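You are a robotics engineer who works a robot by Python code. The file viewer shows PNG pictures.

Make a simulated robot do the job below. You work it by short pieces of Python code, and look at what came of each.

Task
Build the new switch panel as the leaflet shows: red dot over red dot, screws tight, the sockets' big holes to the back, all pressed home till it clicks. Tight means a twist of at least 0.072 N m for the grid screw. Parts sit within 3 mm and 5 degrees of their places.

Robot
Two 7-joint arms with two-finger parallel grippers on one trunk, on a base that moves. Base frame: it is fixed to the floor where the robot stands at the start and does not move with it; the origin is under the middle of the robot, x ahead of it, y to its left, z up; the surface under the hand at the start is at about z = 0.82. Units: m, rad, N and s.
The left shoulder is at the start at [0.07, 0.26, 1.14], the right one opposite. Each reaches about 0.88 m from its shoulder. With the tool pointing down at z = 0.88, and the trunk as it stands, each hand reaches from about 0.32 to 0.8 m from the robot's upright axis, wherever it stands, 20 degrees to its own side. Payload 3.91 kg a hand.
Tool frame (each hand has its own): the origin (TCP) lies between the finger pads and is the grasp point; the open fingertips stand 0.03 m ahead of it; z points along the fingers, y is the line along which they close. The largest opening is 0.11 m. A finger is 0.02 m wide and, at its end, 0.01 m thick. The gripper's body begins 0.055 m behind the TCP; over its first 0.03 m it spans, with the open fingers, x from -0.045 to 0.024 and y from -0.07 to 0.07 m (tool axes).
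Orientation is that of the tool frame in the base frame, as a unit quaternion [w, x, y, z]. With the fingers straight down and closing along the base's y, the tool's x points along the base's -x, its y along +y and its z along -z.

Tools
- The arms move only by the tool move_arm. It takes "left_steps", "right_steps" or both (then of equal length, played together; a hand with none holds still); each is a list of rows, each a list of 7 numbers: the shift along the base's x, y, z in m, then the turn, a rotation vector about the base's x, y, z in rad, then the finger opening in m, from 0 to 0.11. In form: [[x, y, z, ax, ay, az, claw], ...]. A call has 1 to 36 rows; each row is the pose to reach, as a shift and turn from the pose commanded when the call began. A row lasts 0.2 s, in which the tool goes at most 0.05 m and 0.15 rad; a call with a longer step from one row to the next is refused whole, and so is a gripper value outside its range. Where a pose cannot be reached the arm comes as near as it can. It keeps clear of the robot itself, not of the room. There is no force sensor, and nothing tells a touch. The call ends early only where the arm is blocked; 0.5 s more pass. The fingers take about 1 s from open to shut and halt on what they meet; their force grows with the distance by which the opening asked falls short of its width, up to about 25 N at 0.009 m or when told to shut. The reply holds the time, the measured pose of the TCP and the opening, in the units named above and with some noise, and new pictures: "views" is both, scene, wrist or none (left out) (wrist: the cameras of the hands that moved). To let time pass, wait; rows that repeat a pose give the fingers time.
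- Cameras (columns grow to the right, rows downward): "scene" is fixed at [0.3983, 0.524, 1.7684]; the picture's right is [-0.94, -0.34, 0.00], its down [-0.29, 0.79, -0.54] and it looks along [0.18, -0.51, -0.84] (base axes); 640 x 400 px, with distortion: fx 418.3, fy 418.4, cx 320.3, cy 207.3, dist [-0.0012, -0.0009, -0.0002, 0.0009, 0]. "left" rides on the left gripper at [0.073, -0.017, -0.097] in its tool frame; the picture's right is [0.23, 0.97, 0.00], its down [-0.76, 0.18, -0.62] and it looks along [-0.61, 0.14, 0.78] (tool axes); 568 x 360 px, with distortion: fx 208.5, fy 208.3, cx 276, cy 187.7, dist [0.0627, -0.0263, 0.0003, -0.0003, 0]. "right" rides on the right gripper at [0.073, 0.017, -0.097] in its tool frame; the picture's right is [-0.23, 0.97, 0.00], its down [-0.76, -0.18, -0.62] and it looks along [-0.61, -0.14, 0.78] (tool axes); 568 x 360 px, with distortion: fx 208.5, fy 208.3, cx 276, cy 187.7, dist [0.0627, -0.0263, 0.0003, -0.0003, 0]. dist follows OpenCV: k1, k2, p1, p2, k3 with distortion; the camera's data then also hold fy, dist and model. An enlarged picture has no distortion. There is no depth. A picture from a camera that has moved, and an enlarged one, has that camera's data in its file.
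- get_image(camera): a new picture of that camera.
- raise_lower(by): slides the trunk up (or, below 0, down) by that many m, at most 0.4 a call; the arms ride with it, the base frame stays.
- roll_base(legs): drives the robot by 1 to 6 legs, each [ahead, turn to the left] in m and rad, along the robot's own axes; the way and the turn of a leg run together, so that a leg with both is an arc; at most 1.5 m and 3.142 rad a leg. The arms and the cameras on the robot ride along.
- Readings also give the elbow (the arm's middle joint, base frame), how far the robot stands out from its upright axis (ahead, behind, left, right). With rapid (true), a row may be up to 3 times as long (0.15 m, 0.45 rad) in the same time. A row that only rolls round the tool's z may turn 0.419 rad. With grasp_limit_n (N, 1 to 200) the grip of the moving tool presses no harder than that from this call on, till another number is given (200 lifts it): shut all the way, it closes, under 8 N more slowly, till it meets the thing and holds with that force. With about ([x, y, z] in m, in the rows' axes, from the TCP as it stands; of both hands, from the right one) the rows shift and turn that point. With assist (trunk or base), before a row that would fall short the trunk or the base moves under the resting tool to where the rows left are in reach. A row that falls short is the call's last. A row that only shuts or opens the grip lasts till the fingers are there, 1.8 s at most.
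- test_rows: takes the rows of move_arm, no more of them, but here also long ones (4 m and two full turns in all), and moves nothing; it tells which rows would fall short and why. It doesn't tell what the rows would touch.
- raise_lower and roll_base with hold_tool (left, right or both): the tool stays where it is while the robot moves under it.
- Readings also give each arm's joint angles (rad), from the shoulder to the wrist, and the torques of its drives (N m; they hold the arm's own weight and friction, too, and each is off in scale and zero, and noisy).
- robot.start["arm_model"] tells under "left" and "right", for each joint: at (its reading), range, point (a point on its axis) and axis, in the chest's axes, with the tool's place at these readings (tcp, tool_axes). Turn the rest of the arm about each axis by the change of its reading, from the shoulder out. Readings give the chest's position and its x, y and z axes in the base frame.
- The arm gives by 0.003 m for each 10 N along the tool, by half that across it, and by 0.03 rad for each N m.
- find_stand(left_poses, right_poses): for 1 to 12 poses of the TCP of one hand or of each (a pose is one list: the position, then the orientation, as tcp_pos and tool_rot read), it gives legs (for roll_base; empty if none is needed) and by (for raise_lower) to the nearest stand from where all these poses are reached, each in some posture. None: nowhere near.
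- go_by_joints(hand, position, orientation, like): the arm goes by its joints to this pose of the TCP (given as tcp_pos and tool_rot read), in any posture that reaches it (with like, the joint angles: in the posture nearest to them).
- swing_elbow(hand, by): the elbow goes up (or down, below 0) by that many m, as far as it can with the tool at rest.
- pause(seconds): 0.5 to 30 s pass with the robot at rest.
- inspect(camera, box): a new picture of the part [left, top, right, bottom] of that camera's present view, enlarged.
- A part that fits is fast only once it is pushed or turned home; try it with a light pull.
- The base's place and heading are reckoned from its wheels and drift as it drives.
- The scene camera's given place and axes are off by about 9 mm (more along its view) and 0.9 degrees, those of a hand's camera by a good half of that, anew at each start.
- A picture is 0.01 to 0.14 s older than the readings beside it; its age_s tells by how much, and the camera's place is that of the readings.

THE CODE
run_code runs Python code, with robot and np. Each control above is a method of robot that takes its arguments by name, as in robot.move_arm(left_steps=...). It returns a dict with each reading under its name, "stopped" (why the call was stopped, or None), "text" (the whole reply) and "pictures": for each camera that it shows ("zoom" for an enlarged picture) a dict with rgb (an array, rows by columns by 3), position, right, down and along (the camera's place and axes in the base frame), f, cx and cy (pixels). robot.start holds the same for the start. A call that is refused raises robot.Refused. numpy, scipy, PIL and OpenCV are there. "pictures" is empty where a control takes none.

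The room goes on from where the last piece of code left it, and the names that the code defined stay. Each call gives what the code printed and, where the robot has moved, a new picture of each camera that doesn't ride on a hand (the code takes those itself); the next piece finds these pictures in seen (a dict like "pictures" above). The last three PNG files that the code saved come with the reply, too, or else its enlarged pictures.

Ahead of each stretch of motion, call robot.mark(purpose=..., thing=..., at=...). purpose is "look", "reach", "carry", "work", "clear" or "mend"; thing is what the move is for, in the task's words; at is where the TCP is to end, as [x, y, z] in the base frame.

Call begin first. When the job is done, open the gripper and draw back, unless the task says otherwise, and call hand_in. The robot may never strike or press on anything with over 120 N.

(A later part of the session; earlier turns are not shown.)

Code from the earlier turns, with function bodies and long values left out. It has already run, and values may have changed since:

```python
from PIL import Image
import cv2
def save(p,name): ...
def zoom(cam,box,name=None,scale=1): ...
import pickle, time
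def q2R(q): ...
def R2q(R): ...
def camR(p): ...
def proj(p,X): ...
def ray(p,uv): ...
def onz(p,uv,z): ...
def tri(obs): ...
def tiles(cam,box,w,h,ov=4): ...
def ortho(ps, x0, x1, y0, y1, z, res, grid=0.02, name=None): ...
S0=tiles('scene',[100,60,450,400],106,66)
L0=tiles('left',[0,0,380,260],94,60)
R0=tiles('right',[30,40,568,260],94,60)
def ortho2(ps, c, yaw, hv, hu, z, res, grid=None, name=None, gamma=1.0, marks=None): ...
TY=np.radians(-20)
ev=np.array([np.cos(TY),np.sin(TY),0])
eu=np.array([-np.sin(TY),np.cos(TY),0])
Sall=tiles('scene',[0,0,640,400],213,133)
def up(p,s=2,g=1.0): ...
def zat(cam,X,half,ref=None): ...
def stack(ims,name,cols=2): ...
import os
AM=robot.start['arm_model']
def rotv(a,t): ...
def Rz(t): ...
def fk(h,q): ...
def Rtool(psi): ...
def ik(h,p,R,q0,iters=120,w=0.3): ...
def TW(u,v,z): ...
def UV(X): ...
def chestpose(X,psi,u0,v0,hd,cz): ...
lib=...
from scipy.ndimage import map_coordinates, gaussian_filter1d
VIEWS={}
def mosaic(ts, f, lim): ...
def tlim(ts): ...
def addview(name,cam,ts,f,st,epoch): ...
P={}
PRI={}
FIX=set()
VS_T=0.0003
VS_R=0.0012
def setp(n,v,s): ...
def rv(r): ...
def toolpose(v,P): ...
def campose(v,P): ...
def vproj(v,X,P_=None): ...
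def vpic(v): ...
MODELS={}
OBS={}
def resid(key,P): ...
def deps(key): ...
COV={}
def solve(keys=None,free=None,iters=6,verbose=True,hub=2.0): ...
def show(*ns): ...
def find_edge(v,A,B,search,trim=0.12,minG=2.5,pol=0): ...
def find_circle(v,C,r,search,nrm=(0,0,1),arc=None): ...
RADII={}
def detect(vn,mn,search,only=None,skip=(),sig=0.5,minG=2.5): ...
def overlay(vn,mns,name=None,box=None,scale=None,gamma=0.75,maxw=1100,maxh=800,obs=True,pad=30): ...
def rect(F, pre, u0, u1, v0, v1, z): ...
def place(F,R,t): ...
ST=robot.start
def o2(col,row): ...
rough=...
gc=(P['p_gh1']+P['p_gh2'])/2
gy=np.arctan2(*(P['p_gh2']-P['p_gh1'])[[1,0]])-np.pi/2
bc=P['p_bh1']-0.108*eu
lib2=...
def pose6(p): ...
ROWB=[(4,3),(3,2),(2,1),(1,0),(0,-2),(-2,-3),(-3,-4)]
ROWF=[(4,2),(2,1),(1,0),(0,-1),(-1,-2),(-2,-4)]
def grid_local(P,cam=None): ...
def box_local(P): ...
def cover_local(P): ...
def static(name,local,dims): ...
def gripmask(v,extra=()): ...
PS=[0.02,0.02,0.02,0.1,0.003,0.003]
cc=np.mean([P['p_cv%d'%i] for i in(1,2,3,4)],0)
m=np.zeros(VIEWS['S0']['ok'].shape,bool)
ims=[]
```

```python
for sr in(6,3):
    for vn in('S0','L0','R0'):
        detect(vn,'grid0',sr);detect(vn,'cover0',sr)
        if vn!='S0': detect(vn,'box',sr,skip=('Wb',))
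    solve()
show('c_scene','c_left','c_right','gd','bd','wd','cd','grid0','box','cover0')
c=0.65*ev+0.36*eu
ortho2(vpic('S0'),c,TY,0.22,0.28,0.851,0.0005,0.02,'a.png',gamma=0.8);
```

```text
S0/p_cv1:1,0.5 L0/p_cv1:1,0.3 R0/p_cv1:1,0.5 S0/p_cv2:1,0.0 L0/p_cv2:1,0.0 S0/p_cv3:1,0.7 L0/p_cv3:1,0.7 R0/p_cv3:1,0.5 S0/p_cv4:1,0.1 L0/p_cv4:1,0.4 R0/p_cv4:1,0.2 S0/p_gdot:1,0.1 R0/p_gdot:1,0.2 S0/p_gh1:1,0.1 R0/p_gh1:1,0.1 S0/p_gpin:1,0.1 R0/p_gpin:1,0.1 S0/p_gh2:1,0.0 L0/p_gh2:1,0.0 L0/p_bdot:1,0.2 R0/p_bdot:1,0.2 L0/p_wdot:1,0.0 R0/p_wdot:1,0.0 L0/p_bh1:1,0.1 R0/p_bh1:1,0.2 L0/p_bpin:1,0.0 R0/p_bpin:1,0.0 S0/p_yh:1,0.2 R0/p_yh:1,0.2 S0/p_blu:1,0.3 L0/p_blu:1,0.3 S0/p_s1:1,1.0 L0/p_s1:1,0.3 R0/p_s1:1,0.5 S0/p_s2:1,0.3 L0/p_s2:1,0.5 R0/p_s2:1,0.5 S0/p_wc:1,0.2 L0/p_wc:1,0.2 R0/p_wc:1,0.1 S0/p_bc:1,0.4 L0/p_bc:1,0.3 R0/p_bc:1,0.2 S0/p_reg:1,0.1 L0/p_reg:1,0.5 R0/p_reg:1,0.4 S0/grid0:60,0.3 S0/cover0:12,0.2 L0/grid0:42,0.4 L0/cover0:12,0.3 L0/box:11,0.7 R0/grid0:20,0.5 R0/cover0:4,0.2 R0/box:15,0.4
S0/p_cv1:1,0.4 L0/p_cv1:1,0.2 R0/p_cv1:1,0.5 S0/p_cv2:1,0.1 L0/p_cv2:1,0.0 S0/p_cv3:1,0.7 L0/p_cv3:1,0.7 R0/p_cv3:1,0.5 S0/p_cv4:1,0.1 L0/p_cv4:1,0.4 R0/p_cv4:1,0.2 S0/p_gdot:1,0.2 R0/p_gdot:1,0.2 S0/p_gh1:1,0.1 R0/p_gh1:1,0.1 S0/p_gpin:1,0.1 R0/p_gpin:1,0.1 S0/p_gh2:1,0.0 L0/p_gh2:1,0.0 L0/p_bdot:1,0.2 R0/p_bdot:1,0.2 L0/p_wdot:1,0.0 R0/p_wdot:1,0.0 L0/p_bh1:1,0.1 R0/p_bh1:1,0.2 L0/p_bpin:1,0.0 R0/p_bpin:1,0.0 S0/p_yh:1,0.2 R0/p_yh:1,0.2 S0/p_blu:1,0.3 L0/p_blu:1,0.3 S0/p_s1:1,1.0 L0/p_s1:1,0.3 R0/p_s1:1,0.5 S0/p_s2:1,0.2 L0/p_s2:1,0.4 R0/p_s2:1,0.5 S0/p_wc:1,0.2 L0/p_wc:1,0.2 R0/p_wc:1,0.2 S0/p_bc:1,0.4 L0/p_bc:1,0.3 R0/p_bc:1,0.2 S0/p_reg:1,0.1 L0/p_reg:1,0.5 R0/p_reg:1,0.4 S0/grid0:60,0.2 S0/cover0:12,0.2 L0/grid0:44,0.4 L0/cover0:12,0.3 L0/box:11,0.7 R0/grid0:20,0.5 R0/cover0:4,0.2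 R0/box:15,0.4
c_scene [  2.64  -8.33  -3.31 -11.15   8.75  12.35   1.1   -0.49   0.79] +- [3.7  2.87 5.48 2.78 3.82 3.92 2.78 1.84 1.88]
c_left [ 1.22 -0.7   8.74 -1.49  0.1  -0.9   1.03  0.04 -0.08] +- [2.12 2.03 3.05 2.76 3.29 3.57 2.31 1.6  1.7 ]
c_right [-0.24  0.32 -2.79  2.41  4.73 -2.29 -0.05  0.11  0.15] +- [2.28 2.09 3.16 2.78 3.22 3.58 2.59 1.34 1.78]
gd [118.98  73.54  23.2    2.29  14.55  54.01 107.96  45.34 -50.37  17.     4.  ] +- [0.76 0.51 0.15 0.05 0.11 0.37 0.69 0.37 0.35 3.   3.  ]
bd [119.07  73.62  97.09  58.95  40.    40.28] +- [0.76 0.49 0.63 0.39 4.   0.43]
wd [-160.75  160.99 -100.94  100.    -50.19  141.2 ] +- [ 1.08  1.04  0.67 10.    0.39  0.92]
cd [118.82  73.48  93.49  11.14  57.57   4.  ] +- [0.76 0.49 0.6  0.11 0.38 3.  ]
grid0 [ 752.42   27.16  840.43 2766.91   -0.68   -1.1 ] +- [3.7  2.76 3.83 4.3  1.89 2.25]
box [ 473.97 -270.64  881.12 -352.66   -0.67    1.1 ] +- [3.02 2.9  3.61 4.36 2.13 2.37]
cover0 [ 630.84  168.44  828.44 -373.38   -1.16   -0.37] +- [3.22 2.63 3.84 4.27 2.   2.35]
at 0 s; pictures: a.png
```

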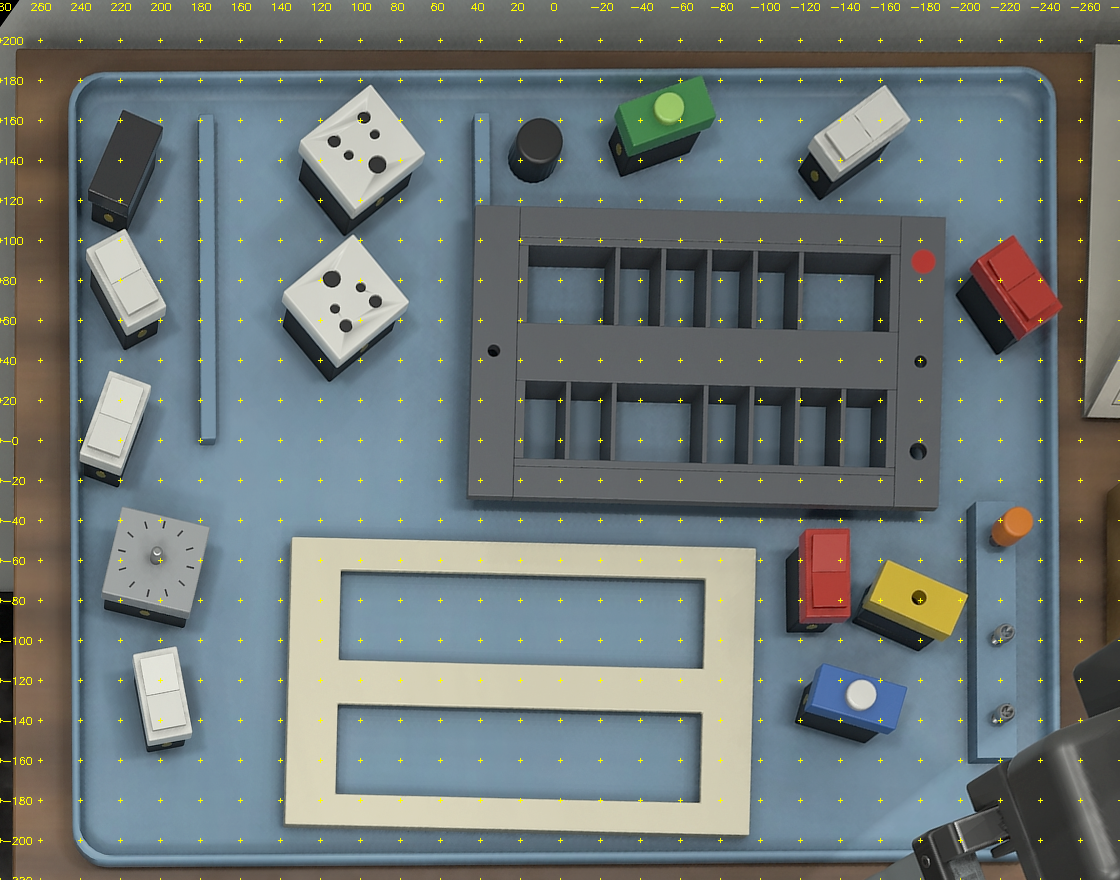

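```python
lib3=r'''
OCC={}
def hit(X,c,boxes):
    out=np.zeros(len(X),bool)
    for R,t,lo,hi in boxes:
        a=(X-t)@R;b=(c-t)@R;d=b-a;d=np.where(abs(d)<1e-12,1e-12,d)
        t1=(np.array(lo)+1e-4-a)/d;t2=(np.array(hi)-1e-4-a)/d
        tn=np.minimum(t1,t2).max(1);tf=np.maximum(t1,t2).min(1)
        out|=(tn<tf)&(tf>0)&(tn<1)
    return out
def detect(vn,mn,search,only=None,skip=(),sig=0.5,minG=2.5,occ=()):
    v=VIEWS[vn];F=MODELS[mn][1](P,v);ob={};R,t,_=campose(v,P)
    boxes=[b for m in set([mn]+list(occ)) if m in OCC for b in OCC[m](P,v)]
    for k,X in F.items():
        if (only and not any(k.startswith(o) for o in only)) or any(k.startswith(s) for s in skip): continue
        if ((np.array(X)-t)@R[:,2]).min()<0.02: continue
        if len(X)==2:
            A,B=X
            if boxes:
                s=np.linspace(0,1,21);S=A+s[:,None]*(B-A);vis=~hit(S,t,boxes)
                best=(0,0);i=0
                while i<21:
                    if vis[i]:
                        j=i
                        while j<20 and vis[j+1]: j+=1
                        if j-i>best[1]-best[0]: best=(i,j)
                        i=j+1
                    else: i+=1
                if best[1]-best[0]<4: continue
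                A,B=S[best[0]],S[best[1]]
            e=find_edge(v,A,B,search,minG=minG)
            if e: ob[k]=(e[0],sig*(1 if e[1]>=3 else 1.5))
        elif (mn,k) in RADII or k in RADII:
            if boxes and hit(np.array(X),t,boxes)[0]: continue
            e=find_circle(v,X[0],RADII.get((mn,k),RADII.get(k)),search)
            if e: ob[k]=(e[0],sig,e[1])
    OBS[(vn,mn)]=ob;return ob
WIDE={'reg','s1','s2'}
def mod_dims(P,n):
    hl,hw,th,bl,bw,H,hw2,bw2=P['md']
    return (hl,hw2,th,bl,bw2,H) if n in WIDE else (hl,hw,th,bl,bw,H)
def mod_local(P,n):
    hl,hw,th,bl,bw,H=mod_dims(P,n);F={}
    rect(F,'t',-hw,hw,-hl,hl,0);rect(F,'u',-hw,hw,-hl,hl,-th);rect(F,'z',-bw,bw,-bl,bl,-H)
    for i,(a,b) in enumerate([(1,1),(1,-1),(-1,-1),(-1,1)]): F['e%d'%i]=[[a*bl,b*bw,-th],[a*bl,b*bw,-H]]
    return F
def mod_boxes(P,n,R,t):
    hl,hw,th,bl,bw,H=mod_dims(P,n)
    return [(R,t,[-hl,-hw,-th],[hl,hw,0]),(R,t,[-bl,-bw,-H],[bl,bw,-th+0.001])]
def matpose(P,n): p=P[n+'0'];return Rz(p[2]),np.array([p[0],p[1],P['zm'][0]+P['md'][5]])
def addmod(n,x,y,yaw):
    setp(n+'0',[x,y,yaw],[0.01,0.01,0.2])
    MODELS[n+'0']=([n+'0','md','zm'],lambda P,v:place(mod_local(P,n),*matpose(P,n)))
    OCC[n+'0']=lambda P,v:mod_boxes(P,n,*matpose(P,n))
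'''
open('lib3.py','w').write(lib3); exec(lib3)
setp('md',[0.0228,0.0112,0.007,0.019,0.0099,0.027,0.0228,0.0214],0.003);setp('zm',[0.824],0.005)
def o3(col,row,z=0.851): return TW(0.64-col*0.0005,0.87-row*0.0005,z)
MC={'black':((126,160),(143,119)),'wA':((126,279),(106,238)),'wB':((116,422),(130.5,378.5)),'reg':((156,561),(165.5,517.5)),'wC':((162,694),(155,649)),
's1':((362,148),(390.5,182)),'s2':((346,296),(318,263.5)),'green':((666,111),(709.5,95.5)),'wD':((859,131),(897.5,102)),'redF':((1017,283),(992.5,248)),'redN':((827,573),(827.5,529)),'yel':((919,598),(878.5,580.5)),'blue':((860,696),(817.5,684.5))}
for n,(c,e) in MC.items():
    C=o3(*c);E=o3(*e);addmod(n,C[0],C[1],np.arctan2(*(E-C)[[1,0]]))
MODS=list(MC)
for k in [k for k in OBS if k[1].startswith('p_')]: del OBS[k]
stack([overlay('S0',[n+'0' for n in MODS],maxw=1200,maxh=900,obs=False)],'a.png',1)
stack([overlay('L0',[n+'0' for n in MODS],maxw=1200,maxh=700,obs=False)],'b.png',1)
```

```text
at 0 s; pictures: a.png, b.png
```

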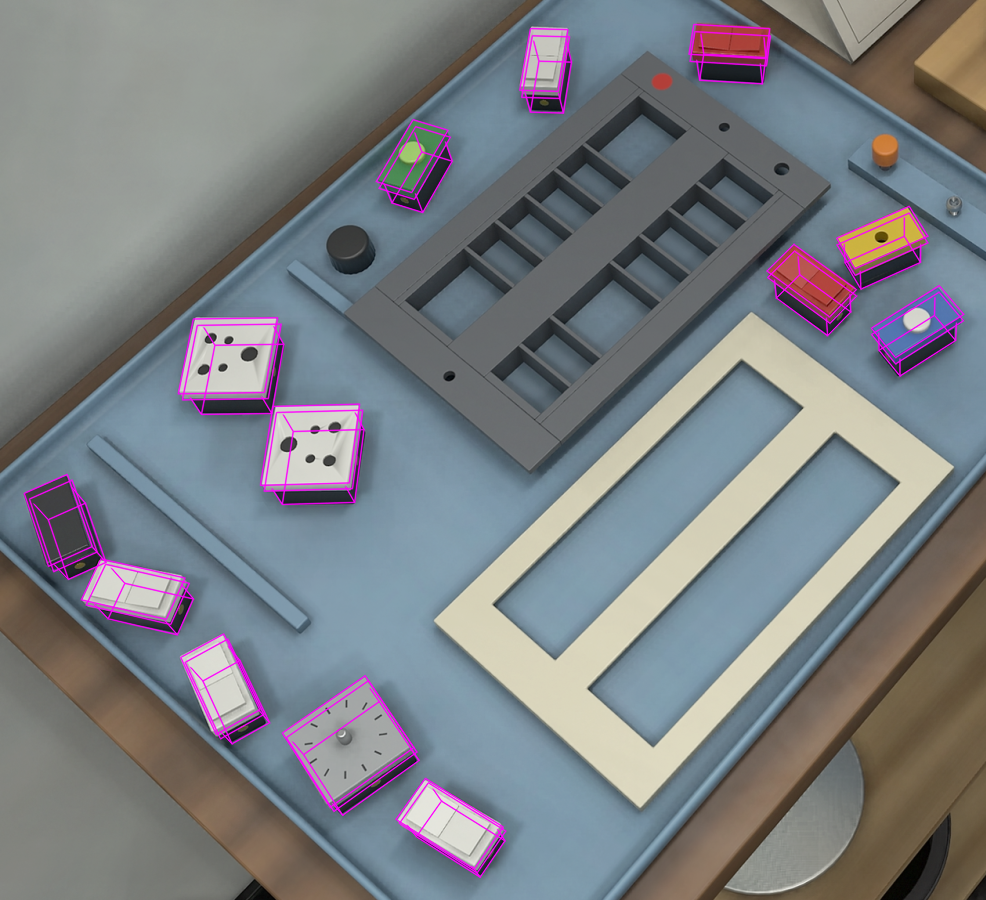

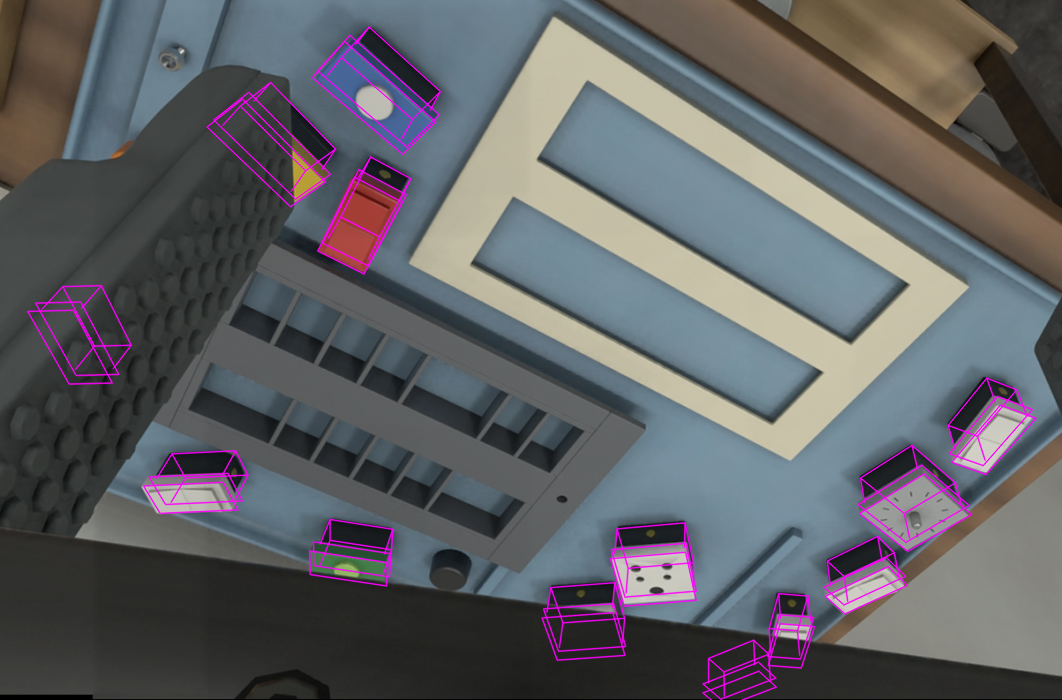

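```python
allm=[n+'0' for n in MODS]
for sr in(4,2.5):
    for vn in('S0','L0','R0'):
        for m in allm: detect(vn,m,sr,sig=0.8,occ=allm)
    solve(verbose=False)
show('c_scene','c_left','c_right','md','zm','gd','grid0','cover0','box')
for n in MODS: print(n,UV(P[n+'0']),np.degrees(P[n+'0'][2]-TY).round(1),[len(OBS[(vn,n+'0')]) for vn in('S0','L0','R0')])
ims=[]
ref=robot.get_image(camera='scene')['pictures']['scene']
for n in('wA','wB','wC','wD','redF','redN'):
    R,t=matpose(P,n);p=zat('scene',t-[0,0,0.005],22,ref)
    q=dict(vpic('S0'));q.update(rgb=p['rgb'],f=p['f']*(1+P['c_scene'][6]),cx=p['cx']+P['c_scene'][7]*p['f'],cy=p['cy']+P['c_scene'][8]*p['f'])
    im=ortho2(q,t,P[n+'0'][2],0.035,0.022,t[2],0.00022,gamma=1.0 if n[0]=='w' else 0.6);cv2.putText(im,n,(3,15),0,0.5,(255,255,0),1);ims.append(im)
stack(ims,'a.png',6)
a=zoom('scene',[333,97,361,121]);b=zoom('scene',[354,55,386,80]);c_=zoom('scene',[305,85,330,104]);d=zoom('scene',[343,67,372,88])
stack([up(x,1,0.8) for x in (a,b,c_,d)],'b.png')
```

```text
c_scene [  4.05  -7.97  -2.47 -10.74   7.45  12.4    0.99  -0.85   0.74] +- [2.91 2.2  4.87 2.16 3.   3.16 2.61 1.74 1.79]
c_left [ 1.42 -0.43  7.85 -1.64  0.82 -0.67  1.08  0.32 -0.04] +- [1.8  1.81 2.67 2.28 2.72 3.04 2.19 1.49 1.63]
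c_right [ 0.22  0.55 -3.53  2.98  5.15 -1.89  0.38  0.03 -0.17] +- [2.07 1.92 2.91 2.3  2.59 3.02 2.48 1.24 1.72]
md [22.   11.06  8.39 18.91  9.58 28.35 22.58 21.04] +- [0.11 0.07 0.13 0.11 0.07 0.19 0.13 0.19]
zm [823.4] +- [2.75]
gd [118.77  73.44  23.16   2.29  14.53  53.93 107.76  45.27 -50.29  17.     4.  ] +- [0.56 0.37 0.11 0.05 0.08 0.27 0.51 0.3  0.27 3.   3.  ]
grid0 [ 751.5    27.67  841.81 2767.19   -0.19   -1.06] +- [2.09 1.91 2.73 3.68 1.07 2.  ]
cover0 [ 630.03  168.7   829.99 -372.99   -0.22   -0.53] +- [1.91 1.79 2.73 3.67 1.35 2.11]
box [ 473.49 -269.58  882.36 -352.68   -0.01    1.4 ] +- [2.31 2.27 2.62 3.71 1.82 2.15]
black [0.577  0.7901] -23.2 [11, 0, 0]
wA [0.5767 0.7305] 28.1 [10, 0, 0]
wB [0.582  0.6597] -19.6 [10, 3, 0]
reg [0.5618 0.5897] -13.4 [7, 11, 0]
wC [0.5584 0.5227] 10.4 [8, 10, 11]
s1 [0.4585 0.796 ] -141.3 [10, 0, 0]
s2 [0.4667 0.721 ] 39.6 [10, 0, 0]
green [0.3064 0.8141] -70.1 [10, 0, 0]
wD [0.209  0.8053] -53.8 [10, 0, 0]
redF [0.1302 0.7278] 34.5 [10, 0, 7]
redN [0.2262 0.5833] 0.5 [10, 9, 6]
yel [0.1809 0.5708] 66.2 [10, 0, 10]
blue [0.2106 0.5216] 74.1 [9, 8, 2]
at 0 s; pictures: a.png, b.png
```

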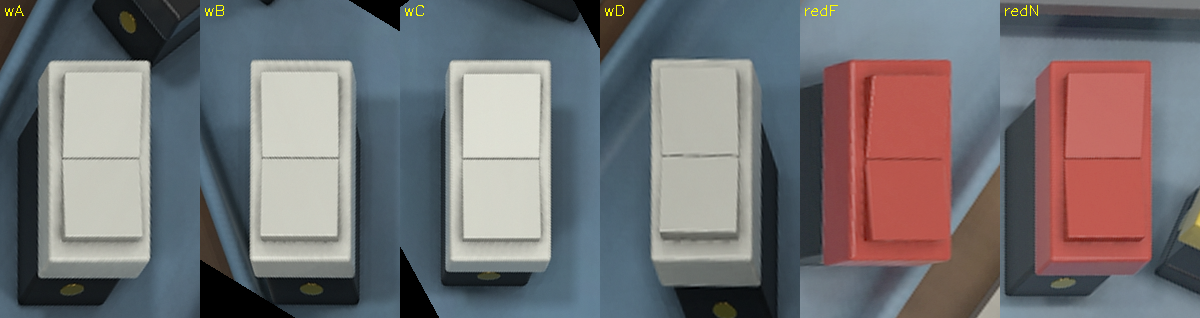

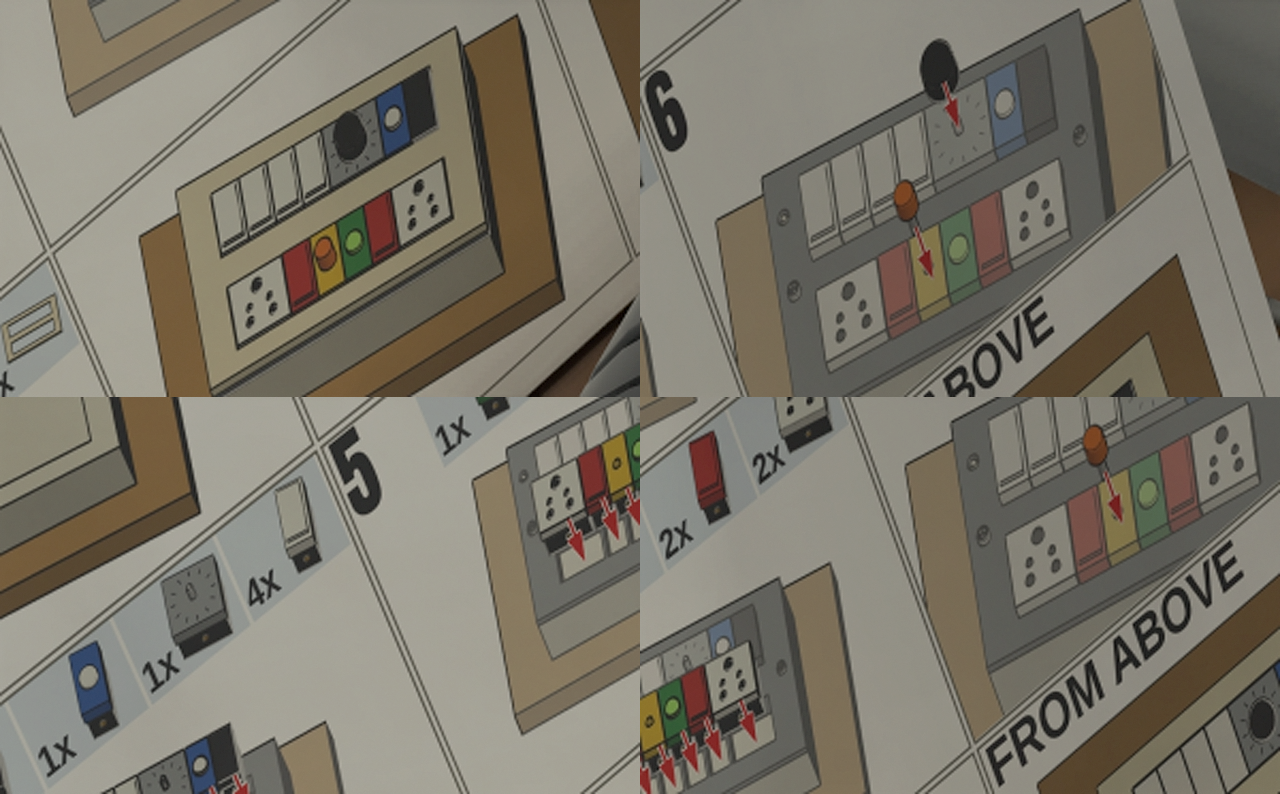

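```python
def corr(p,cam='scene'):
    c=P['c_'+cam];R0=camR(p);R=R0@rv(c[3:6]);q=dict(p);q.update(position=p['position']+R0@c[:3],right=R[:,0],down=R[:,1],along=R[:,2],f=p['f']*(1+c[6]),cx=p['cx']+c[7]*p['f'],cy=p['cy']+c[8]*p['f']);return q
Sc=[corr(p) for p in Sall]
a=ortho2(Sc,TW(0.75,0.85,0),TY,0.15,0.2,0.0,0.0007,0.05,'t1.png',gamma=0.45)
b=ortho2(Sc,TW(-0.45,0.3,0),TY,0.15,0.2,0.0,0.0007,0.05,'t2.png',gamma=0.45)
stack([np.array(Image.open('t1.png')),np.array(Image.open('t2.png'))],'a.png')
os.remove('t1.png');os.remove('t2.png')
# gripper with tool axes drawn
def drawtool(p,tcp,Rt,name=None):
    q=corr(p);im=up(p,1,0.5).copy()
    def L(a,b,c): 
        u=proj(q,np.array([a,b])@Rt.T+tcp);cv2.line(im,tuple(np.round(u[0]).astype(int)),tuple(np.round(u[1]).astype(int)),c,1,cv2.LINE_AA)
    for z,c in((-0.055,(255,0,255)),(-0.085,(255,0,255))):
        cs=[(-0.045,-0.07,z),(0.024,-0.07,z),(0.024,0.07,z),(-0.045,0.07,z)]
        for i in range(4):L(cs[i],cs[(i+1)%4],c)
    L((0,0,0.03),(0,0,-0.25),(0,255,0))
    for z in(-0.12,-0.19):
        L((-0.07,0,z),(0.1,0,z),(255,255,0));L((0,-0.07,z),(0,0.07,z),(0,255,255))
    for s in(1,-1): L((-0.01,s*0.055,0.03),(0.01,s*0.055,0.03),(255,0,0));L((-0.01,s*0.065,0.03),(0.01,s*0.065,0.03),(255,0,0))
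    return im
a=drawtool(zoom('scene',[310,100,450,250]),VIEWS['L0']['tcp'],VIEWS['L0']['Rt'])
b=drawtool(zoom('scene',[400,0,540,120]),VIEWS['R0']['tcp'],VIEWS['R0']['Rt'])
stack([cv2.resize(a[:,120:520],None,fx=1.6,fy=1.6),cv2.resize(b[:,120:520],None,fx=1.6,fy=1.6)],'b.png')
# leaflet corners
S=vpic('S0')
print('leaflet bottom left',UV(onz(corr(robot.start['pictures']['scene']),[308.5,167.5],0.82)),'right',UV(onz(corr(robot.start['pictures']['scene']),[394.5,90.5],0.82)))
sc=corr(robot.start['pictures']['scene'])
ul=UV(onz(sc,[308.5,167.5],0.82))[0]
d=ray(sc,[260.5,70]);t=(ul-sc['position']@eu)/(d@eu);X=sc['position']+t*d;print('top left',UV(X),X[2])
```

```text
leaflet bottom left [0.0742 0.6819] right [-0.3437  0.666 ]
top left [0.0742 0.8256] 1.0897499608032972
at 0 s; pictures: a.png, b.png
```

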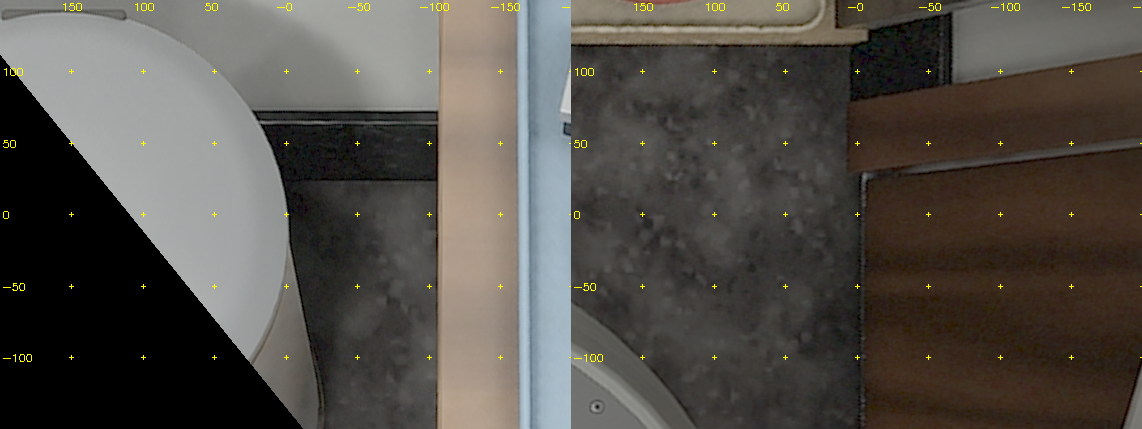

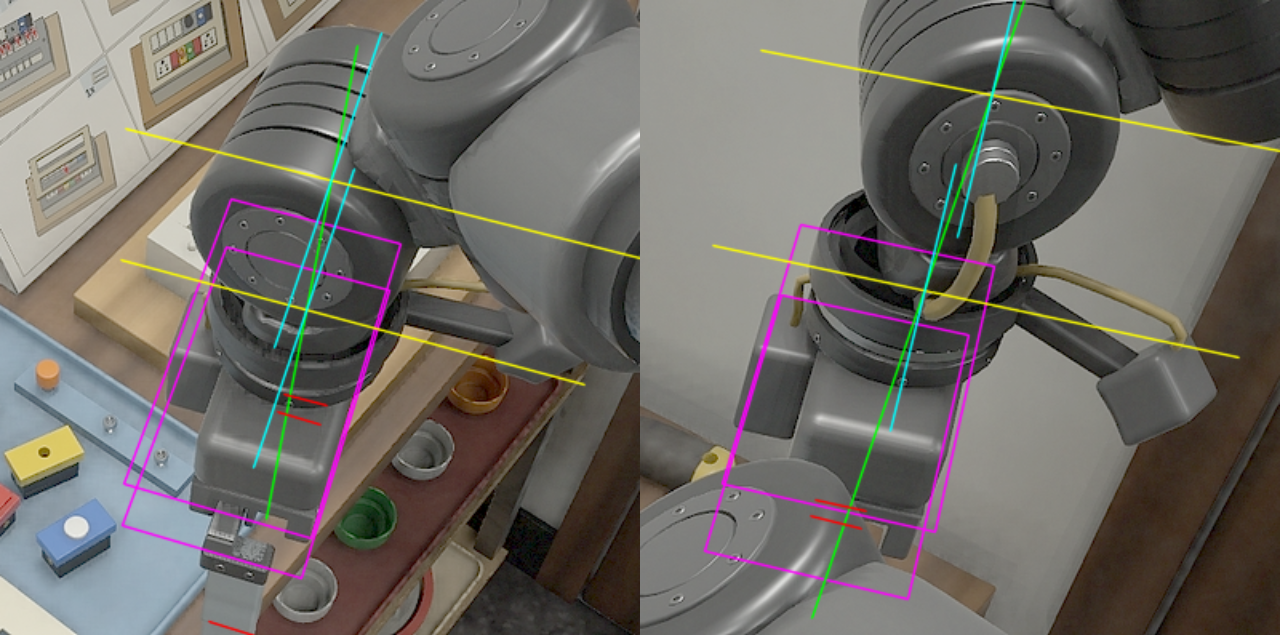

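```python
def fkb(h,Q):
    m=AM[h];N=len(Q);R=np.tile(np.eye(3),(N,1,1));t=np.zeros((N,3));pts=[];axs=[]
    for i in range(7):
        p=np.array(m['point'][i]);a=np.array(m['axis'][i]);a=a/np.linalg.norm(a)
        pts.append(R@p+t);axs.append(R@a)
        K=np.array([[0,-a[2],a[1]],[a[2],0,-a[0]],[-a[1],a[0],0]]);th=(Q[:,i]-m['at'][i])[:,None,None]
        Ri=np.eye(3)+np.sin(th)*K+(1-np.cos(th))*(K@K);ti=p-Ri@p
        t=(R@ti[...,None])[...,0]+t;R=R@Ri
    return R@np.array(m['tcp'])+t,R@np.array(m['tool_axes']).T,np.stack(pts,1),np.stack(axs,1)
def marginmap(h,T,q0,j5s):
    rg=np.array(AM[h]['range']);best=np.full(len(T),-1.0);bq=np.zeros((len(T),7))
    for j5 in j5s:
        Q=np.tile(q0,(len(T),1));Q[:,4]=j5;fr=[0,1,2,3,5]
        for it in range(22):
            x,R,pts,axs=fkb(h,Q);z=R[:,:,2]
            e=np.c_[T-x,0.3*np.cross(z,[0,0,-1])[:,:2]]
            J=np.concatenate([np.cross(axs,x[:,None]-pts),0.3*axs[:,:,:2]],2)[:,fr].transpose(0,2,1)
            dq=np.linalg.solve(J.transpose(0,2,1)@J+1e-5*np.eye(5),(J.transpose(0,2,1)@e[...,None]))[...,0]
            dq*=np.minimum(1,0.35/np.abs(dq).max(1))[:,None];Q[:,fr]+=dq
        mg=np.minimum(Q-rg[:,0],rg[:,1]-Q)[:,:6].min(1);mg[(np.linalg.norm(e,axis=1)>1e-3)|(z[:,2]>0)]=-1
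        b=mg>best;best[b]=mg[b];bq[b]=Q[b]
    return best,bq
gx=np.arange(0.1,0.81,0.035);gy_=np.arange(-0.3,0.91,0.04);gz=np.array([-0.45,-0.38,-0.31,-0.24,-0.17,-0.1])
T=np.stack(np.meshgrid(gx,gy_,gz,indexing='ij'),-1).reshape(-1,3)
t0=time.time();MM,MQ=marginmap('left',T,np.array([1.9,0.5,-2.1,1.6,-1.1,0.3,0]),np.arange(-1.42,-0.3,0.1));print(time.time()-t0)
MM=MM.reshape(len(gx),len(gy_),len(gz))
for k in(1,3):
    print('z',gz[k]);print('     '+' '.join('%3d'%round(y*100) for y in gy_[::-1]))
    for i in range(len(gx)-1,-1,-1): print('%.2f '%gx[i]+' '.join('%3d'%round(m*100) if m>0 else '  .' for m in MM[i,::-1,k]))
```

```text
5.9589221477508545
z -0.38
      90  86  82  78  74  70  66  62  58  54  50  46  42  38  34  30  26  22  18  14  10   6   2  -2  -6 -10 -14 -18 -22 -26 -30
0.80   .   .   .   .   .   .   .   .   .   .   .   .   .   .   .   .   .   .   .   .   .   .   .   .   .   .   .   .   .   .   .
0.77   .   .   .   .   .   .   .   .   .   .   .   .   .   .   .   .   .   .   .   .   .   .   .   .   .   .   .   .   .   .   .
0.73   .   .   .   .   .   .   .   .   .   .   .   .   .   .   .   .   .   .   .   .   .   .   .   .   .   .   .   .   .   .   .
0.70   .   .   .   .   .   .   .   .   .   .   .   .   .   .   4  12  13  10   1   .   .   .   .   .   .   .   .   .   .   .   .
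0.66   .   .   .   .   .   .   .   .   .   .   .  19  35  35  35  35  35  35  35  35  26  13   .   .   .   .   .   .   .   .   .
0.62   .   .   .   .   .   .   .   .   .  27  35  35  35  36  37  38  38  38  38  37  35  29  16   2   .   .   .   .   .   .   .
0.59   .   .   .   .   .   .   .   7  35  35  35  36  38  38  39  40  40  41  41  41  40  36  27  15   .   .   .   .   .   .   .
0.56   .   .   .   .   .   .  16  35  35  35  37  37  38  39  40  41  41  42  42  42  42  41  33  24  11   .   .   .   .   .   .
0.52   .   .   .   .   .  15  35  35  35  36  36  37  38  39  39  40  41  42  42  43  44  44  35  26  16   5   .   .   .   .   .
0.48   .   .   .   .  10  35  35  35  35  35  35  36  36  37  38  39  40  41  42  43  44  44  36  28  20   9   .   .   .   .   .
0.45   .   .   .   .  35  35  35  35  35  35  35  35  35  35  36  37  38  39  41  42  43  44  37  29  21  11   .   .   .   .   .
0.42   .   .   .  29  35  35  35  35  35  35  35  35  35  35  35  35  36  37  39  40  42  44  35  28  21  12   2   .   .   .   .
0.38   .   .   9  35  35  35  35  35  35  35  35  35  35  35  33  30  29  30  33  37  40  42  35  26  19  11   1   .   .   .   .
0.35   .   .  34  35  35  35  35  35  35  35  35  35  32  26  22  19  18  19  22  26  32  39  32  25  16   8   .   .   .   .   .
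0.31   .  12  38  24  15  15  15  25  25  31  35  30  22  16  11   9   8   9  12  16  22  30  27  21  14   5   .   .   .   .   .
0.28   .  29  36   5   5   9  19  19  35  35  25  22  13   7   2   .   .   .   2   7  14  22  23  15   8   2   .   .   .   .   .
0.24   .  31   .   .  25  25  25  25  25  35  24  14   5   .   .   .   .   .   .   .   6  14  15   9   4   .   .   .   .   .   .
0.21  22  29   .  15  25  25  25  25  25  30  18   7   .   .   .   .   .   .   .   .   .   7   6   3   .   .   .   .   .   .   .
0.17  32   .  11  15  15  15  25  25  25  25  13   2   .   .   .   .   .   .   .   .   .   .   .   .   .   .   .   .   .   .   .
0.14  41   .  15  15  15  15  15  25  25  22   9   .   .   .   .   .   .   .   .   .   .   .   .   .   .   .   .   .   .   .   .
0.10   .   5  15  15  15  15  15  15  25  20   7   .   .   .   .   .   .   .   .   .   .   .   .   .   .   .   .   .   .   .   .
z -0.24
      90  86  82  78  74  70  66  62  58  54  50  46  42  38  34  30  26  22  18  14  10   6   2  -2  -6 -10 -14 -18 -22 -26 -30
0.80   .   .   .   .   .   .   .   .   .   .   .   .   .   .   .   .   .   .   .   .   .   .   .   .   .   .   .   .   .   .   .
0.77   .   .   .   .   .   .   .   .   .   .   .   .   .   .   .   .   .   .   .   .   .   .   .   .   .   .   .   .   .   .   .
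0.73   .   .   .   .   .   .   .   .   .   .   .   .   .   .   .   .   .   .   .   .   .   .   .   .   .   .   .   .   .   .   .
0.70   .   .   .   .   .   .   .   .   .   .   .   .   .   7  16  21  23  23  21  12   .   .   .   .   .   .   .   .   .   .   .
0.66   .   .   .   .   .   .   .   .   .   .   3  18  25  25  25  25  28  29  30  30  28  22   9   .   .   .   .   .   .   .   .
0.62   .   .   .   .   .   .   .   .   .  15  23  25  25  25  28  31  34  35  35  35  35  33  22   9   .   .   .   .   .   .   .
0.59   .   .   .   .   .   .   .   9  16  22  25  25  25  26  30  34  35  35  35  35  35  36  30  20   6   .   .   .   .   .   .
0.56   .   .   .   .   .   .  14  15  19  23  25  25  25  27  31  35  35  35  35  37  39  41  35  25  15   0   .   .   .   .   .
0.52   .   .   .   .   .  11  15  15  16  20  24  25  25  26  31  35  35  35  37  40  43  45  37  29  19   8   .   .   .   .   .
0.48   .   .   .   .   .  15  15  15  15  15  20  25  25  25  30  35  35  35  39  43  45  45  39  31  22  12   .   .   .   .   .
0.45   .   .   .   .  12  14  13  15  15  15  15  20  25  25  28  35  35  36  40  44  45  45  40  32  23  14   2   .   .   .   .
0.42   .   .   .   5   5   5   5   5   5  10  15  15  22  25  26  25  24  25  27  32  37  44  40  32  23  14   3   .   .   .   .
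0.38   .   .   .   5   5   .   .   .   1   5   5  15  15  19  14  11  11  12  14  19  25  33  38  30  22  13   3   .   .   .   .
0.35   .   .   5   .   .   .   .   .   .   .   4   5  13   6   2   .   .   0   3   8  14  22  31  27  19  11   1   .   .   .   .
0.31   .   .   .   .   .   .   .   .   .   .   .   5   1   .   .   .   .   .   .   .   4  12  21  25  16   7   .   .   .   .   .
0.28   .   .   .   .   .   .   .   .   .   .   .   .   .   .   .   .   .   .   .   .   .   4  13  19  11   3   .   .   .   .   .
0.24   .   .   .   .   .   .   .   .   .   .   .   .   .   .   .   .   .   .   .   .   .   .   6  12   5   .   .   .   .   .   .
0.21   .   .   .   .   .   .   .   .   .   .   .   .   .   .   .   .   .   .   .   .   .   .   .   4   .   .   .   .   .   .   .
0.17   .   .   .   .   .   .   .   .   .   .   .   .   .   .   .   .   .   .   .   .   .   .   .   .   .   .   .   .   .   .   .
0.14   .   .   .   .   .   .   .   .   .   .   .   .   .   .   .   .   .   .   .   .   .   .   .   .   .   .   .   .   .   .   .
0.10   .   .   .   .   .   .   .   .   .   .   .   .   .   .   .   .   .   .   .   .   .   .   .   .   .   .   .   .   .   .   .
at 0 s; pictures: none, as the robot has not moved
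```

```python
from scipy.interpolate import RegularGridInterpolator as RGI
MI=RGI((gx,gy_,gz),np.maximum(MM,-0.2),bounds_error=False,fill_value=-0.3)
tgs=[]
for n in MODS:
    u,v=UV(P[n+'0']);tgs+=[(n,u,v,0.875),(n+'^',u,v,0.93)]
tgs+=[('knob',0.371,0.79,0.86),('cover',0.374,0.534,0.855),('cover^',0.374,0.534,0.92),('scr',0.13,0.516,0.865),('scr^',0.13,0.516,0.93),('grid',0.283,0.73,0.86),('grid^',0.283,0.73,0.95),
('sR',-0.199,0.537,0.915),('sR^',-0.199,0.537,0.96),('bR',-0.172,0.571,0.915),('bR^',-0.172,0.571,0.98),('fR',-0.16,0.503,0.915),('fR^',-0.16,0.503,0.98),('sL',0.016,0.537,0.915),('fL^',-0.02,0.503,0.98),('cvR',-0.2,0.47,0.93),('cvL',0.016,0.47,0.93)]
TT=np.array([TW(u,v,z) for _,u,v,z in tgs]);res=[]
for u0 in np.arange(0.0,0.2,0.02):
  for v0 in(0.05,0.07,0.09,0.11):
    for h in np.arange(-40,-5,2.5):
      for cz in(1.14,1.18,1.22,1.26):
        m=MI((TT-TW(u0,v0,cz))@Rz(TY+np.radians(h)));res.append((m.min(),u0,v0,h,cz,u0+0.488*np.sin(np.radians(h-51.5)),tgs[m.argmin()][0]))
res.sort(key=lambda r:-r[0])
for r in res[:8]: print(np.round(r[:6],3),r[6])
print()
for r in [r for r in res if r[5]>-0.365][:8]: print(np.round(r[:6],3),r[6])
```

```text
[  0.081   0.06    0.09  -20.      1.26   -0.403] cvR
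[  0.081   0.08    0.07  -22.5     1.26   -0.389] sR
[  0.07    0.04    0.11  -17.5     1.26   -0.416] cvR
[  0.066   0.02    0.11  -15.      1.26   -0.428] black
[  0.065   0.12    0.09  -27.5     1.26   -0.359] wC^
[  0.065   0.14    0.07  -30.      1.26   -0.343] sR
[  0.065   0.1     0.05  -25.      1.26   -0.375] sR
[  0.045   0.04    0.09  -17.5     1.26   -0.416] black

[  0.065   0.12    0.09  -27.5     1.26   -0.359] wC^
[  0.065   0.14    0.07  -30.      1.26   -0.343] sR
[  0.034   0.16    0.05  -32.5     1.26   -0.325] sR
[  0.025   0.12    0.07  -27.5     1.26   -0.359] wC^
[  0.025   0.12    0.05  -27.5     1.26   -0.359] wC^
[  0.023   0.14    0.09  -30.      1.26   -0.343] reg^
[  0.021   0.14    0.05  -30.      1.26   -0.343] wC^
[  0.019   0.16    0.07  -32.5     1.26   -0.325] reg^
at 0 s; pictures: none, as the robot has not moved
```

```python
res=[];czs=np.array([1.12,1.15,1.18,1.21,1.24,1.27,1.30])
for u0 in np.arange(0.04,0.2,0.01):
  for v0 in(0.06,0.08,0.10,0.115):
    for h in np.arange(-40,-10,1.5):
        m=np.array([MI((TT-TW(u0,v0,cz))@Rz(TY+np.radians(h))) for cz in czs]);mm=m.max(0)
        res.append((mm.min(),u0,v0,h,m.min(1).max(),czs[m.min(1).argmax()],u0+0.488*np.sin(np.radians(h-51.5)),tgs[mm.argmin()][0]))
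res.sort(key=lambda r:-r[0])
for r in res[:6]: print(np.round(r[:7],3),r[7])
print()
for r in [r for r in res if r[6]>-0.365][:6]: print(np.round(r[:7],3),r[7])
u0,v0,h=0.115,0.10,-26
m=np.array([MI((TT-TW(u0,v0,cz))@Rz(TY+np.radians(h))) for cz in czs])
print(czs)
for i,t in enumerate(tgs): print('%7s'%t[0],np.round(m[:,i],2),end='\n' if i%2 else ' ')
```

```text
[  0.167   0.06    0.08  -23.5     0.147   1.3    -0.411] reg^
[  0.163   0.09    0.06  -26.5     0.143   1.3    -0.387] wB^
[  0.155   0.1     0.06  -32.5     0.155   1.3    -0.385] blue^
[  0.152   0.07    0.08  -23.5     0.125   1.3    -0.401] cvR
[  0.149   0.06    0.08  -22.      0.116   1.3    -0.408] cvR
[  0.148   0.08    0.08  -25.      0.13    1.3    -0.395] wB^

[  0.146   0.15    0.06  -34.      0.131   1.3    -0.336] wB^
[  0.137   0.14    0.08  -32.5     0.125   1.3    -0.345] cover^
[  0.137   0.13    0.08  -31.      0.119   1.3    -0.354] wB^
[  0.135   0.12    0.08  -31.      0.135   1.3    -0.364] blue^
[  0.133   0.16    0.06  -34.      0.072   1.3    -0.326] cvR
[  0.124   0.17    0.06  -40.      0.124   1.3    -0.318] wA^
[1.12 1.15 1.18 1.21 1.24 1.27 1.3 ]
  black [0.07 0.15 0.23 0.28 0.32 0.38 0.46]  black^ [-0.08  0.    0.08  0.16  0.25  0.29  0.33]
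     wA [-0.08  0.01  0.1   0.2   0.3   0.39  0.47]     wA^ [-0.17 -0.13 -0.07  0.02  0.11  0.21  0.31]
     wB [-0.18 -0.08  0.03  0.09  0.13  0.23  0.36]     wB^ [-0.2  -0.2  -0.16 -0.06  0.05  0.09  0.14]
    reg [-0.18 -0.08  0.03  0.12  0.2   0.25  0.27]    reg^ [-0.2  -0.2  -0.16 -0.06  0.05  0.13  0.21]
     wC [-0.18 -0.09  0.01  0.1   0.2   0.24  0.21]     wC^ [-0.2  -0.2  -0.17 -0.07  0.02  0.12  0.21]
     s1 [0.15 0.2  0.24 0.28 0.32 0.37 0.43]     s1^ [0.07 0.12 0.16 0.2  0.25 0.29 0.33]
     s2 [0.04 0.12 0.2  0.26 0.32 0.38 0.46]     s2^ [-0.08 -0.01  0.06  0.13  0.21  0.27  0.33]
  green [0.25 0.29 0.32 0.34 0.36 0.38 0.42]  green^ [0.18 0.22 0.26 0.29 0.33 0.34 0.36]
     wD [0.26 0.3  0.34 0.36 0.37 0.39 0.42]     wD^ [0.24 0.25 0.27 0.31 0.35 0.36 0.37]
   redF [0.35 0.35 0.35 0.37 0.39 0.42 0.43]   redF^ [0.3  0.33 0.35 0.35 0.35 0.37 0.4 ]
   redN [0.15 0.18 0.21 0.25 0.29 0.34 0.4 ]   redN^ [0.13 0.14 0.15 0.18 0.21 0.26 0.3 ]
    yel [0.16 0.19 0.22 0.26 0.3  0.35 0.39]    yel^ [0.15 0.16 0.17 0.2  0.23 0.27 0.31]
   blue [-0.03 -0.    0.03  0.08  0.13  0.2   0.27]   blue^ [-0.05 -0.04 -0.03  0.    0.03  0.09  0.14]
   knob [0.21 0.25 0.28 0.32 0.35 0.39 0.43]   cover [-0.07 -0.03  0.03  0.09  0.15  0.23  0.31]
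 cover^ [-0.12 -0.11 -0.08 -0.03  0.02  0.08  0.14]     scr [0.11 0.13 0.17 0.22 0.27 0.32 0.36]
   scr^ [0.08 0.09 0.1  0.13 0.16 0.21 0.26]    grid [0.27 0.3  0.33 0.35 0.37 0.4  0.43]
  grid^ [0.17 0.21 0.24 0.27 0.3  0.33 0.35]      sR [0.08 0.08 0.08 0.08 0.07 0.05 0.04]
    sR^ [0.08 0.08 0.08 0.08 0.08 0.07 0.06]      bR [0.17 0.17 0.17 0.17 0.17 0.15 0.14]
    bR^ [0.16 0.17 0.17 0.17 0.17 0.17 0.17]      fR [0.2  0.19 0.19 0.19 0.18 0.17 0.17]
    fR^ [0.2  0.2  0.2  0.2  0.19 0.19 0.18]      sL [0.41 0.41 0.42 0.43 0.44 0.43 0.43]
    fL^ [0.45 0.44 0.44 0.44 0.44 0.44 0.44]     cvR [0.06 0.06 0.06 0.06 0.05 0.04 0.04]
    cvL [0.28 0.29 0.3  0.33 0.35 0.38 0.4 ]
at 0 s; pictures: none, as the robot has not moved
```

```python
gx=np.arange(0.1,0.78,0.025);gy_=np.arange(-0.2,0.91,0.03);gz=np.array([-0.56,-0.52,-0.48,-0.44,-0.40,-0.36,-0.31,-0.26])
T=np.stack(np.meshgrid(gx,gy_,gz,indexing='ij'),-1).reshape(-1,3)
MM,MQ=marginmap('left',T,np.array([1.6,0.5,-1.9,1.6,-1.1,0.0,0]),np.arange(-1.36,-0.6,0.07))
MM=MM.reshape(len(gx),len(gy_),len(gz));MI=RGI((gx,gy_,gz),np.maximum(MM,-0.2),bounds_error=False,fill_value=-0.3)
res=[]
for u0 in np.arange(0.04,0.2,0.01):
  for v0 in(0.06,0.08,0.10,0.115):
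    for h in np.arange(-40,-10,1.5):
      for cz in(1.28,1.30,1.32,1.34,1.36,1.38,1.40):
        m=MI((TT-TW(u0,v0,cz))@Rz(TY+np.radians(h)));res.append((m.min(),u0,v0,h,cz,u0+0.488*np.sin(np.radians(h-51.5)),tgs[m.argmin()][0]))
res.sort(key=lambda r:-r[0])
for r in res[:5]: print(np.round(r[:6],3),r[6])
print()
for r in [r for r in res if r[5]>-0.36][:10]: print(np.round(r[:6],3),r[6])
```

```text
[  0.241   0.1     0.06  -32.5     1.34   -0.385] cvR
[  0.234   0.12    0.06  -35.5     1.38   -0.367] wC
[  0.233   0.11    0.06  -34.      1.34   -0.376] blue^
[  0.228   0.13    0.06  -35.5     1.34   -0.357] cvR
[  0.228   0.07    0.1   -31.      1.38   -0.414] wC

[  0.228   0.13    0.06  -35.5     1.34   -0.357] cvR
[  0.227   0.14    0.06  -37.      1.34   -0.348] blue^
[  0.224   0.13    0.06  -37.      1.38   -0.358] wC
[  0.219   0.15    0.06  -38.5     1.34   -0.338] blue^
[  0.216   0.13    0.06  -37.      1.34   -0.358] blue^
[  0.215   0.14    0.06  -38.5     1.38   -0.348] wC
[  0.211   0.13    0.06  -37.      1.4    -0.358] black
[  0.209   0.17    0.06  -40.      1.34   -0.318] sR
[  0.209   0.14    0.06  -38.5     1.34   -0.348] blue^
[  0.208   0.14    0.08  -37.      1.38   -0.348] sR
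at 0 s; pictures: none, as the robot has not moved
```

```python
def intool(name,local,dims): 
    def f(P,v):
        R,t=toolpose(v,P);return place(local(P,v),R,t)
    MODELS[name]=(dims,f)
def fing_local(P,v):
    F={};g=v['grip']/2
    for s,n in((1,'p'),(-1,'m')):
        F[n+'tip']=[[-0.01,s*g,0.03],[0.01,s*g,0.03]];F[n+'n']=[[0.01,s*g,0.03],[0.01,s*g,-0.03]];F[n+'f']=[[-0.01,s*g,0.03],[-0.01,s*g,-0.03]]
        F[n+'o']=[[0.01,s*g,0.03],[0.01,s*(g+0.01),0.03]]
    return F
intool('fing',fing_local,[])
L0b=tiles('left',[330,140,480,290],94,60)
VIEWS['L0'].update(mosaic(L0+L0b,1100,tlim(L0+L0b)));gripmask(VIEWS['L0'])
v=VIEWS['L0'];print(v['cx'],v['cy'],v['rgb'].shape)
R,t=toolpose(v,P);ims=[]
for s in(-1,1):
    c=vproj(v,R@[0,s*0.055,0.005]+t);ims.append(overlay('L0',['fing'],box=[c[0]-300,c[1]-350,c[0]+300,c[1]+400],scale=1,gamma=0.5))
stack(ims,'a.png')
```

```text
1491.4705882352941 1011.7371323529412 (1542, 2544, 3)
at 0 s; pictures: a.png
```

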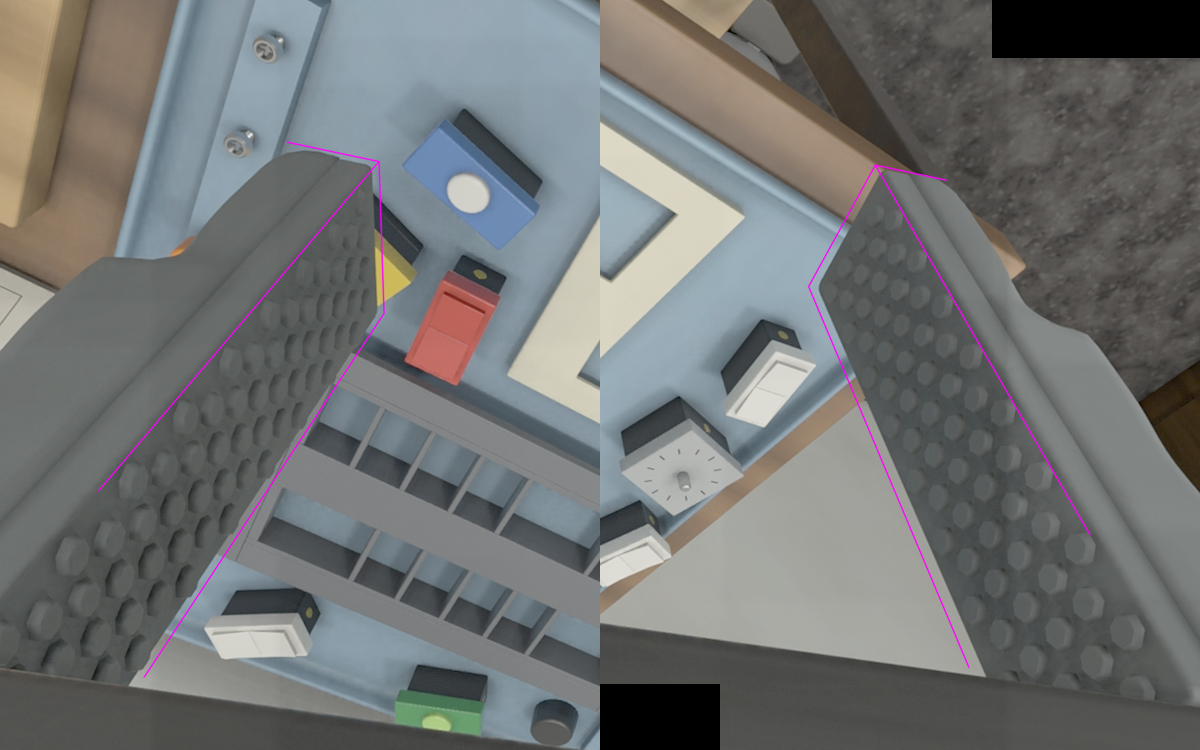

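```python
def brief(r):
    print('t',r['time'],'stopped',r['stopped'],'L',r['left_tcp_pos'],r['left_tool_rot'],'g',r['left_grip_width'],'q',r['left_joint angles'])
gp=place({'p':[[-0.030,0,0]]},*pose6(P['grid0']))['p'][0]
robot.mark(purpose='reach',thing='grid',at=[float(gp[0]),float(gp[1]),0.862])
r=robot.raise_lower(by=0.2); print(r['text'])
r=robot.roll_base(legs=[[0,0.817],[0.158,0],[0,-1.812]]); print(r['text']); ST=r
```

```text
time: 3.0
left_tcp_pos: [0.4383, 0.1307, 1.3443]
left_tool_rot: [0.0, -0.002, 1.0, 0.0]
left_grip_width: 0.1101
left_joint angles: [2.707, 0.194, -2.33, 1.948, -0.724, 0.874, -3.009]
left_joint torques: [11.31, 0.51, 4.11, -6.2, -0.21, 0.22, -0.05]
left_elbow: [0.2505, 0.3137, 1.6699]
right_tcp_pos: [0.3618, -0.1379, 1.3796]
right_tool_rot: [-0.001, -0.001, 1.0, 0.001]
right_grip_width: 0.1099
right_joint angles: [2.429, 0.408, -1.546, 2.091, -1.459, 0.864, -2.967]
right_joint torques: [21.29, -1.65, 4.2, -3.47, -0.07, 0.1, -0.05]
right_elbow: [0.3051, -0.3817, 1.6129]
trunk travel left (down, up): [-0.85, 0.09]
robot x, y, heading: [-0.0017, 0.0016, 0.0]
stands out: [0.486, 0.284, 0.383, 0.441]
chest position: [0.0013, 0.0009, 1.3396]
chest axes: [[1.0, 0.0, -0.0005], [0.0, 1.0, 0.0001], [0.0005, -0.0001, 1.0]]
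time: 11.0
left_tcp_pos: [0.4494, -0.1906, 1.3433]
left_tool_rot: [0.0, 0.489, 0.872, 0.001]
left_grip_width: 0.1101
left_joint angles: [2.707, 0.194, -2.332, 1.946, -0.726, 0.874, -3.012]
left_joint torques: [10.95, 1.24, 4.02, -6.04, -0.14, 0.08, 0.0]
left_elbow: [0.5022, 0.0664, 1.6695]
right_tcp_pos: [0.1806, -0.2649, 1.3786]
right_tool_rot: [0.0, 0.489, 0.872, 0.0]
right_grip_width: 0.1099
right_joint angles: [2.429, 0.407, -1.546, 2.089, -1.461, 0.864, -2.969]
right_joint torques: [20.53, -1.38, 4.04, -3.67, -0.04, -0.03, -0.02]
right_elbow: [-0.0597, -0.3441, 1.6107]
trunk travel left (down, up): [-0.849, 0.091]
robot x, y, heading: [0.1059, 0.1174, -1.019]
stands out: [0.487, 0.284, 0.383, 0.44]
chest position: [0.1095, 0.1154, 1.3392]
chest axes: [[0.522, -0.853, -0.0002], [0.853, 0.522, -0.0005], [0.0005, 0.0001, 1.0]]
at 11 s; pictures: scene
```

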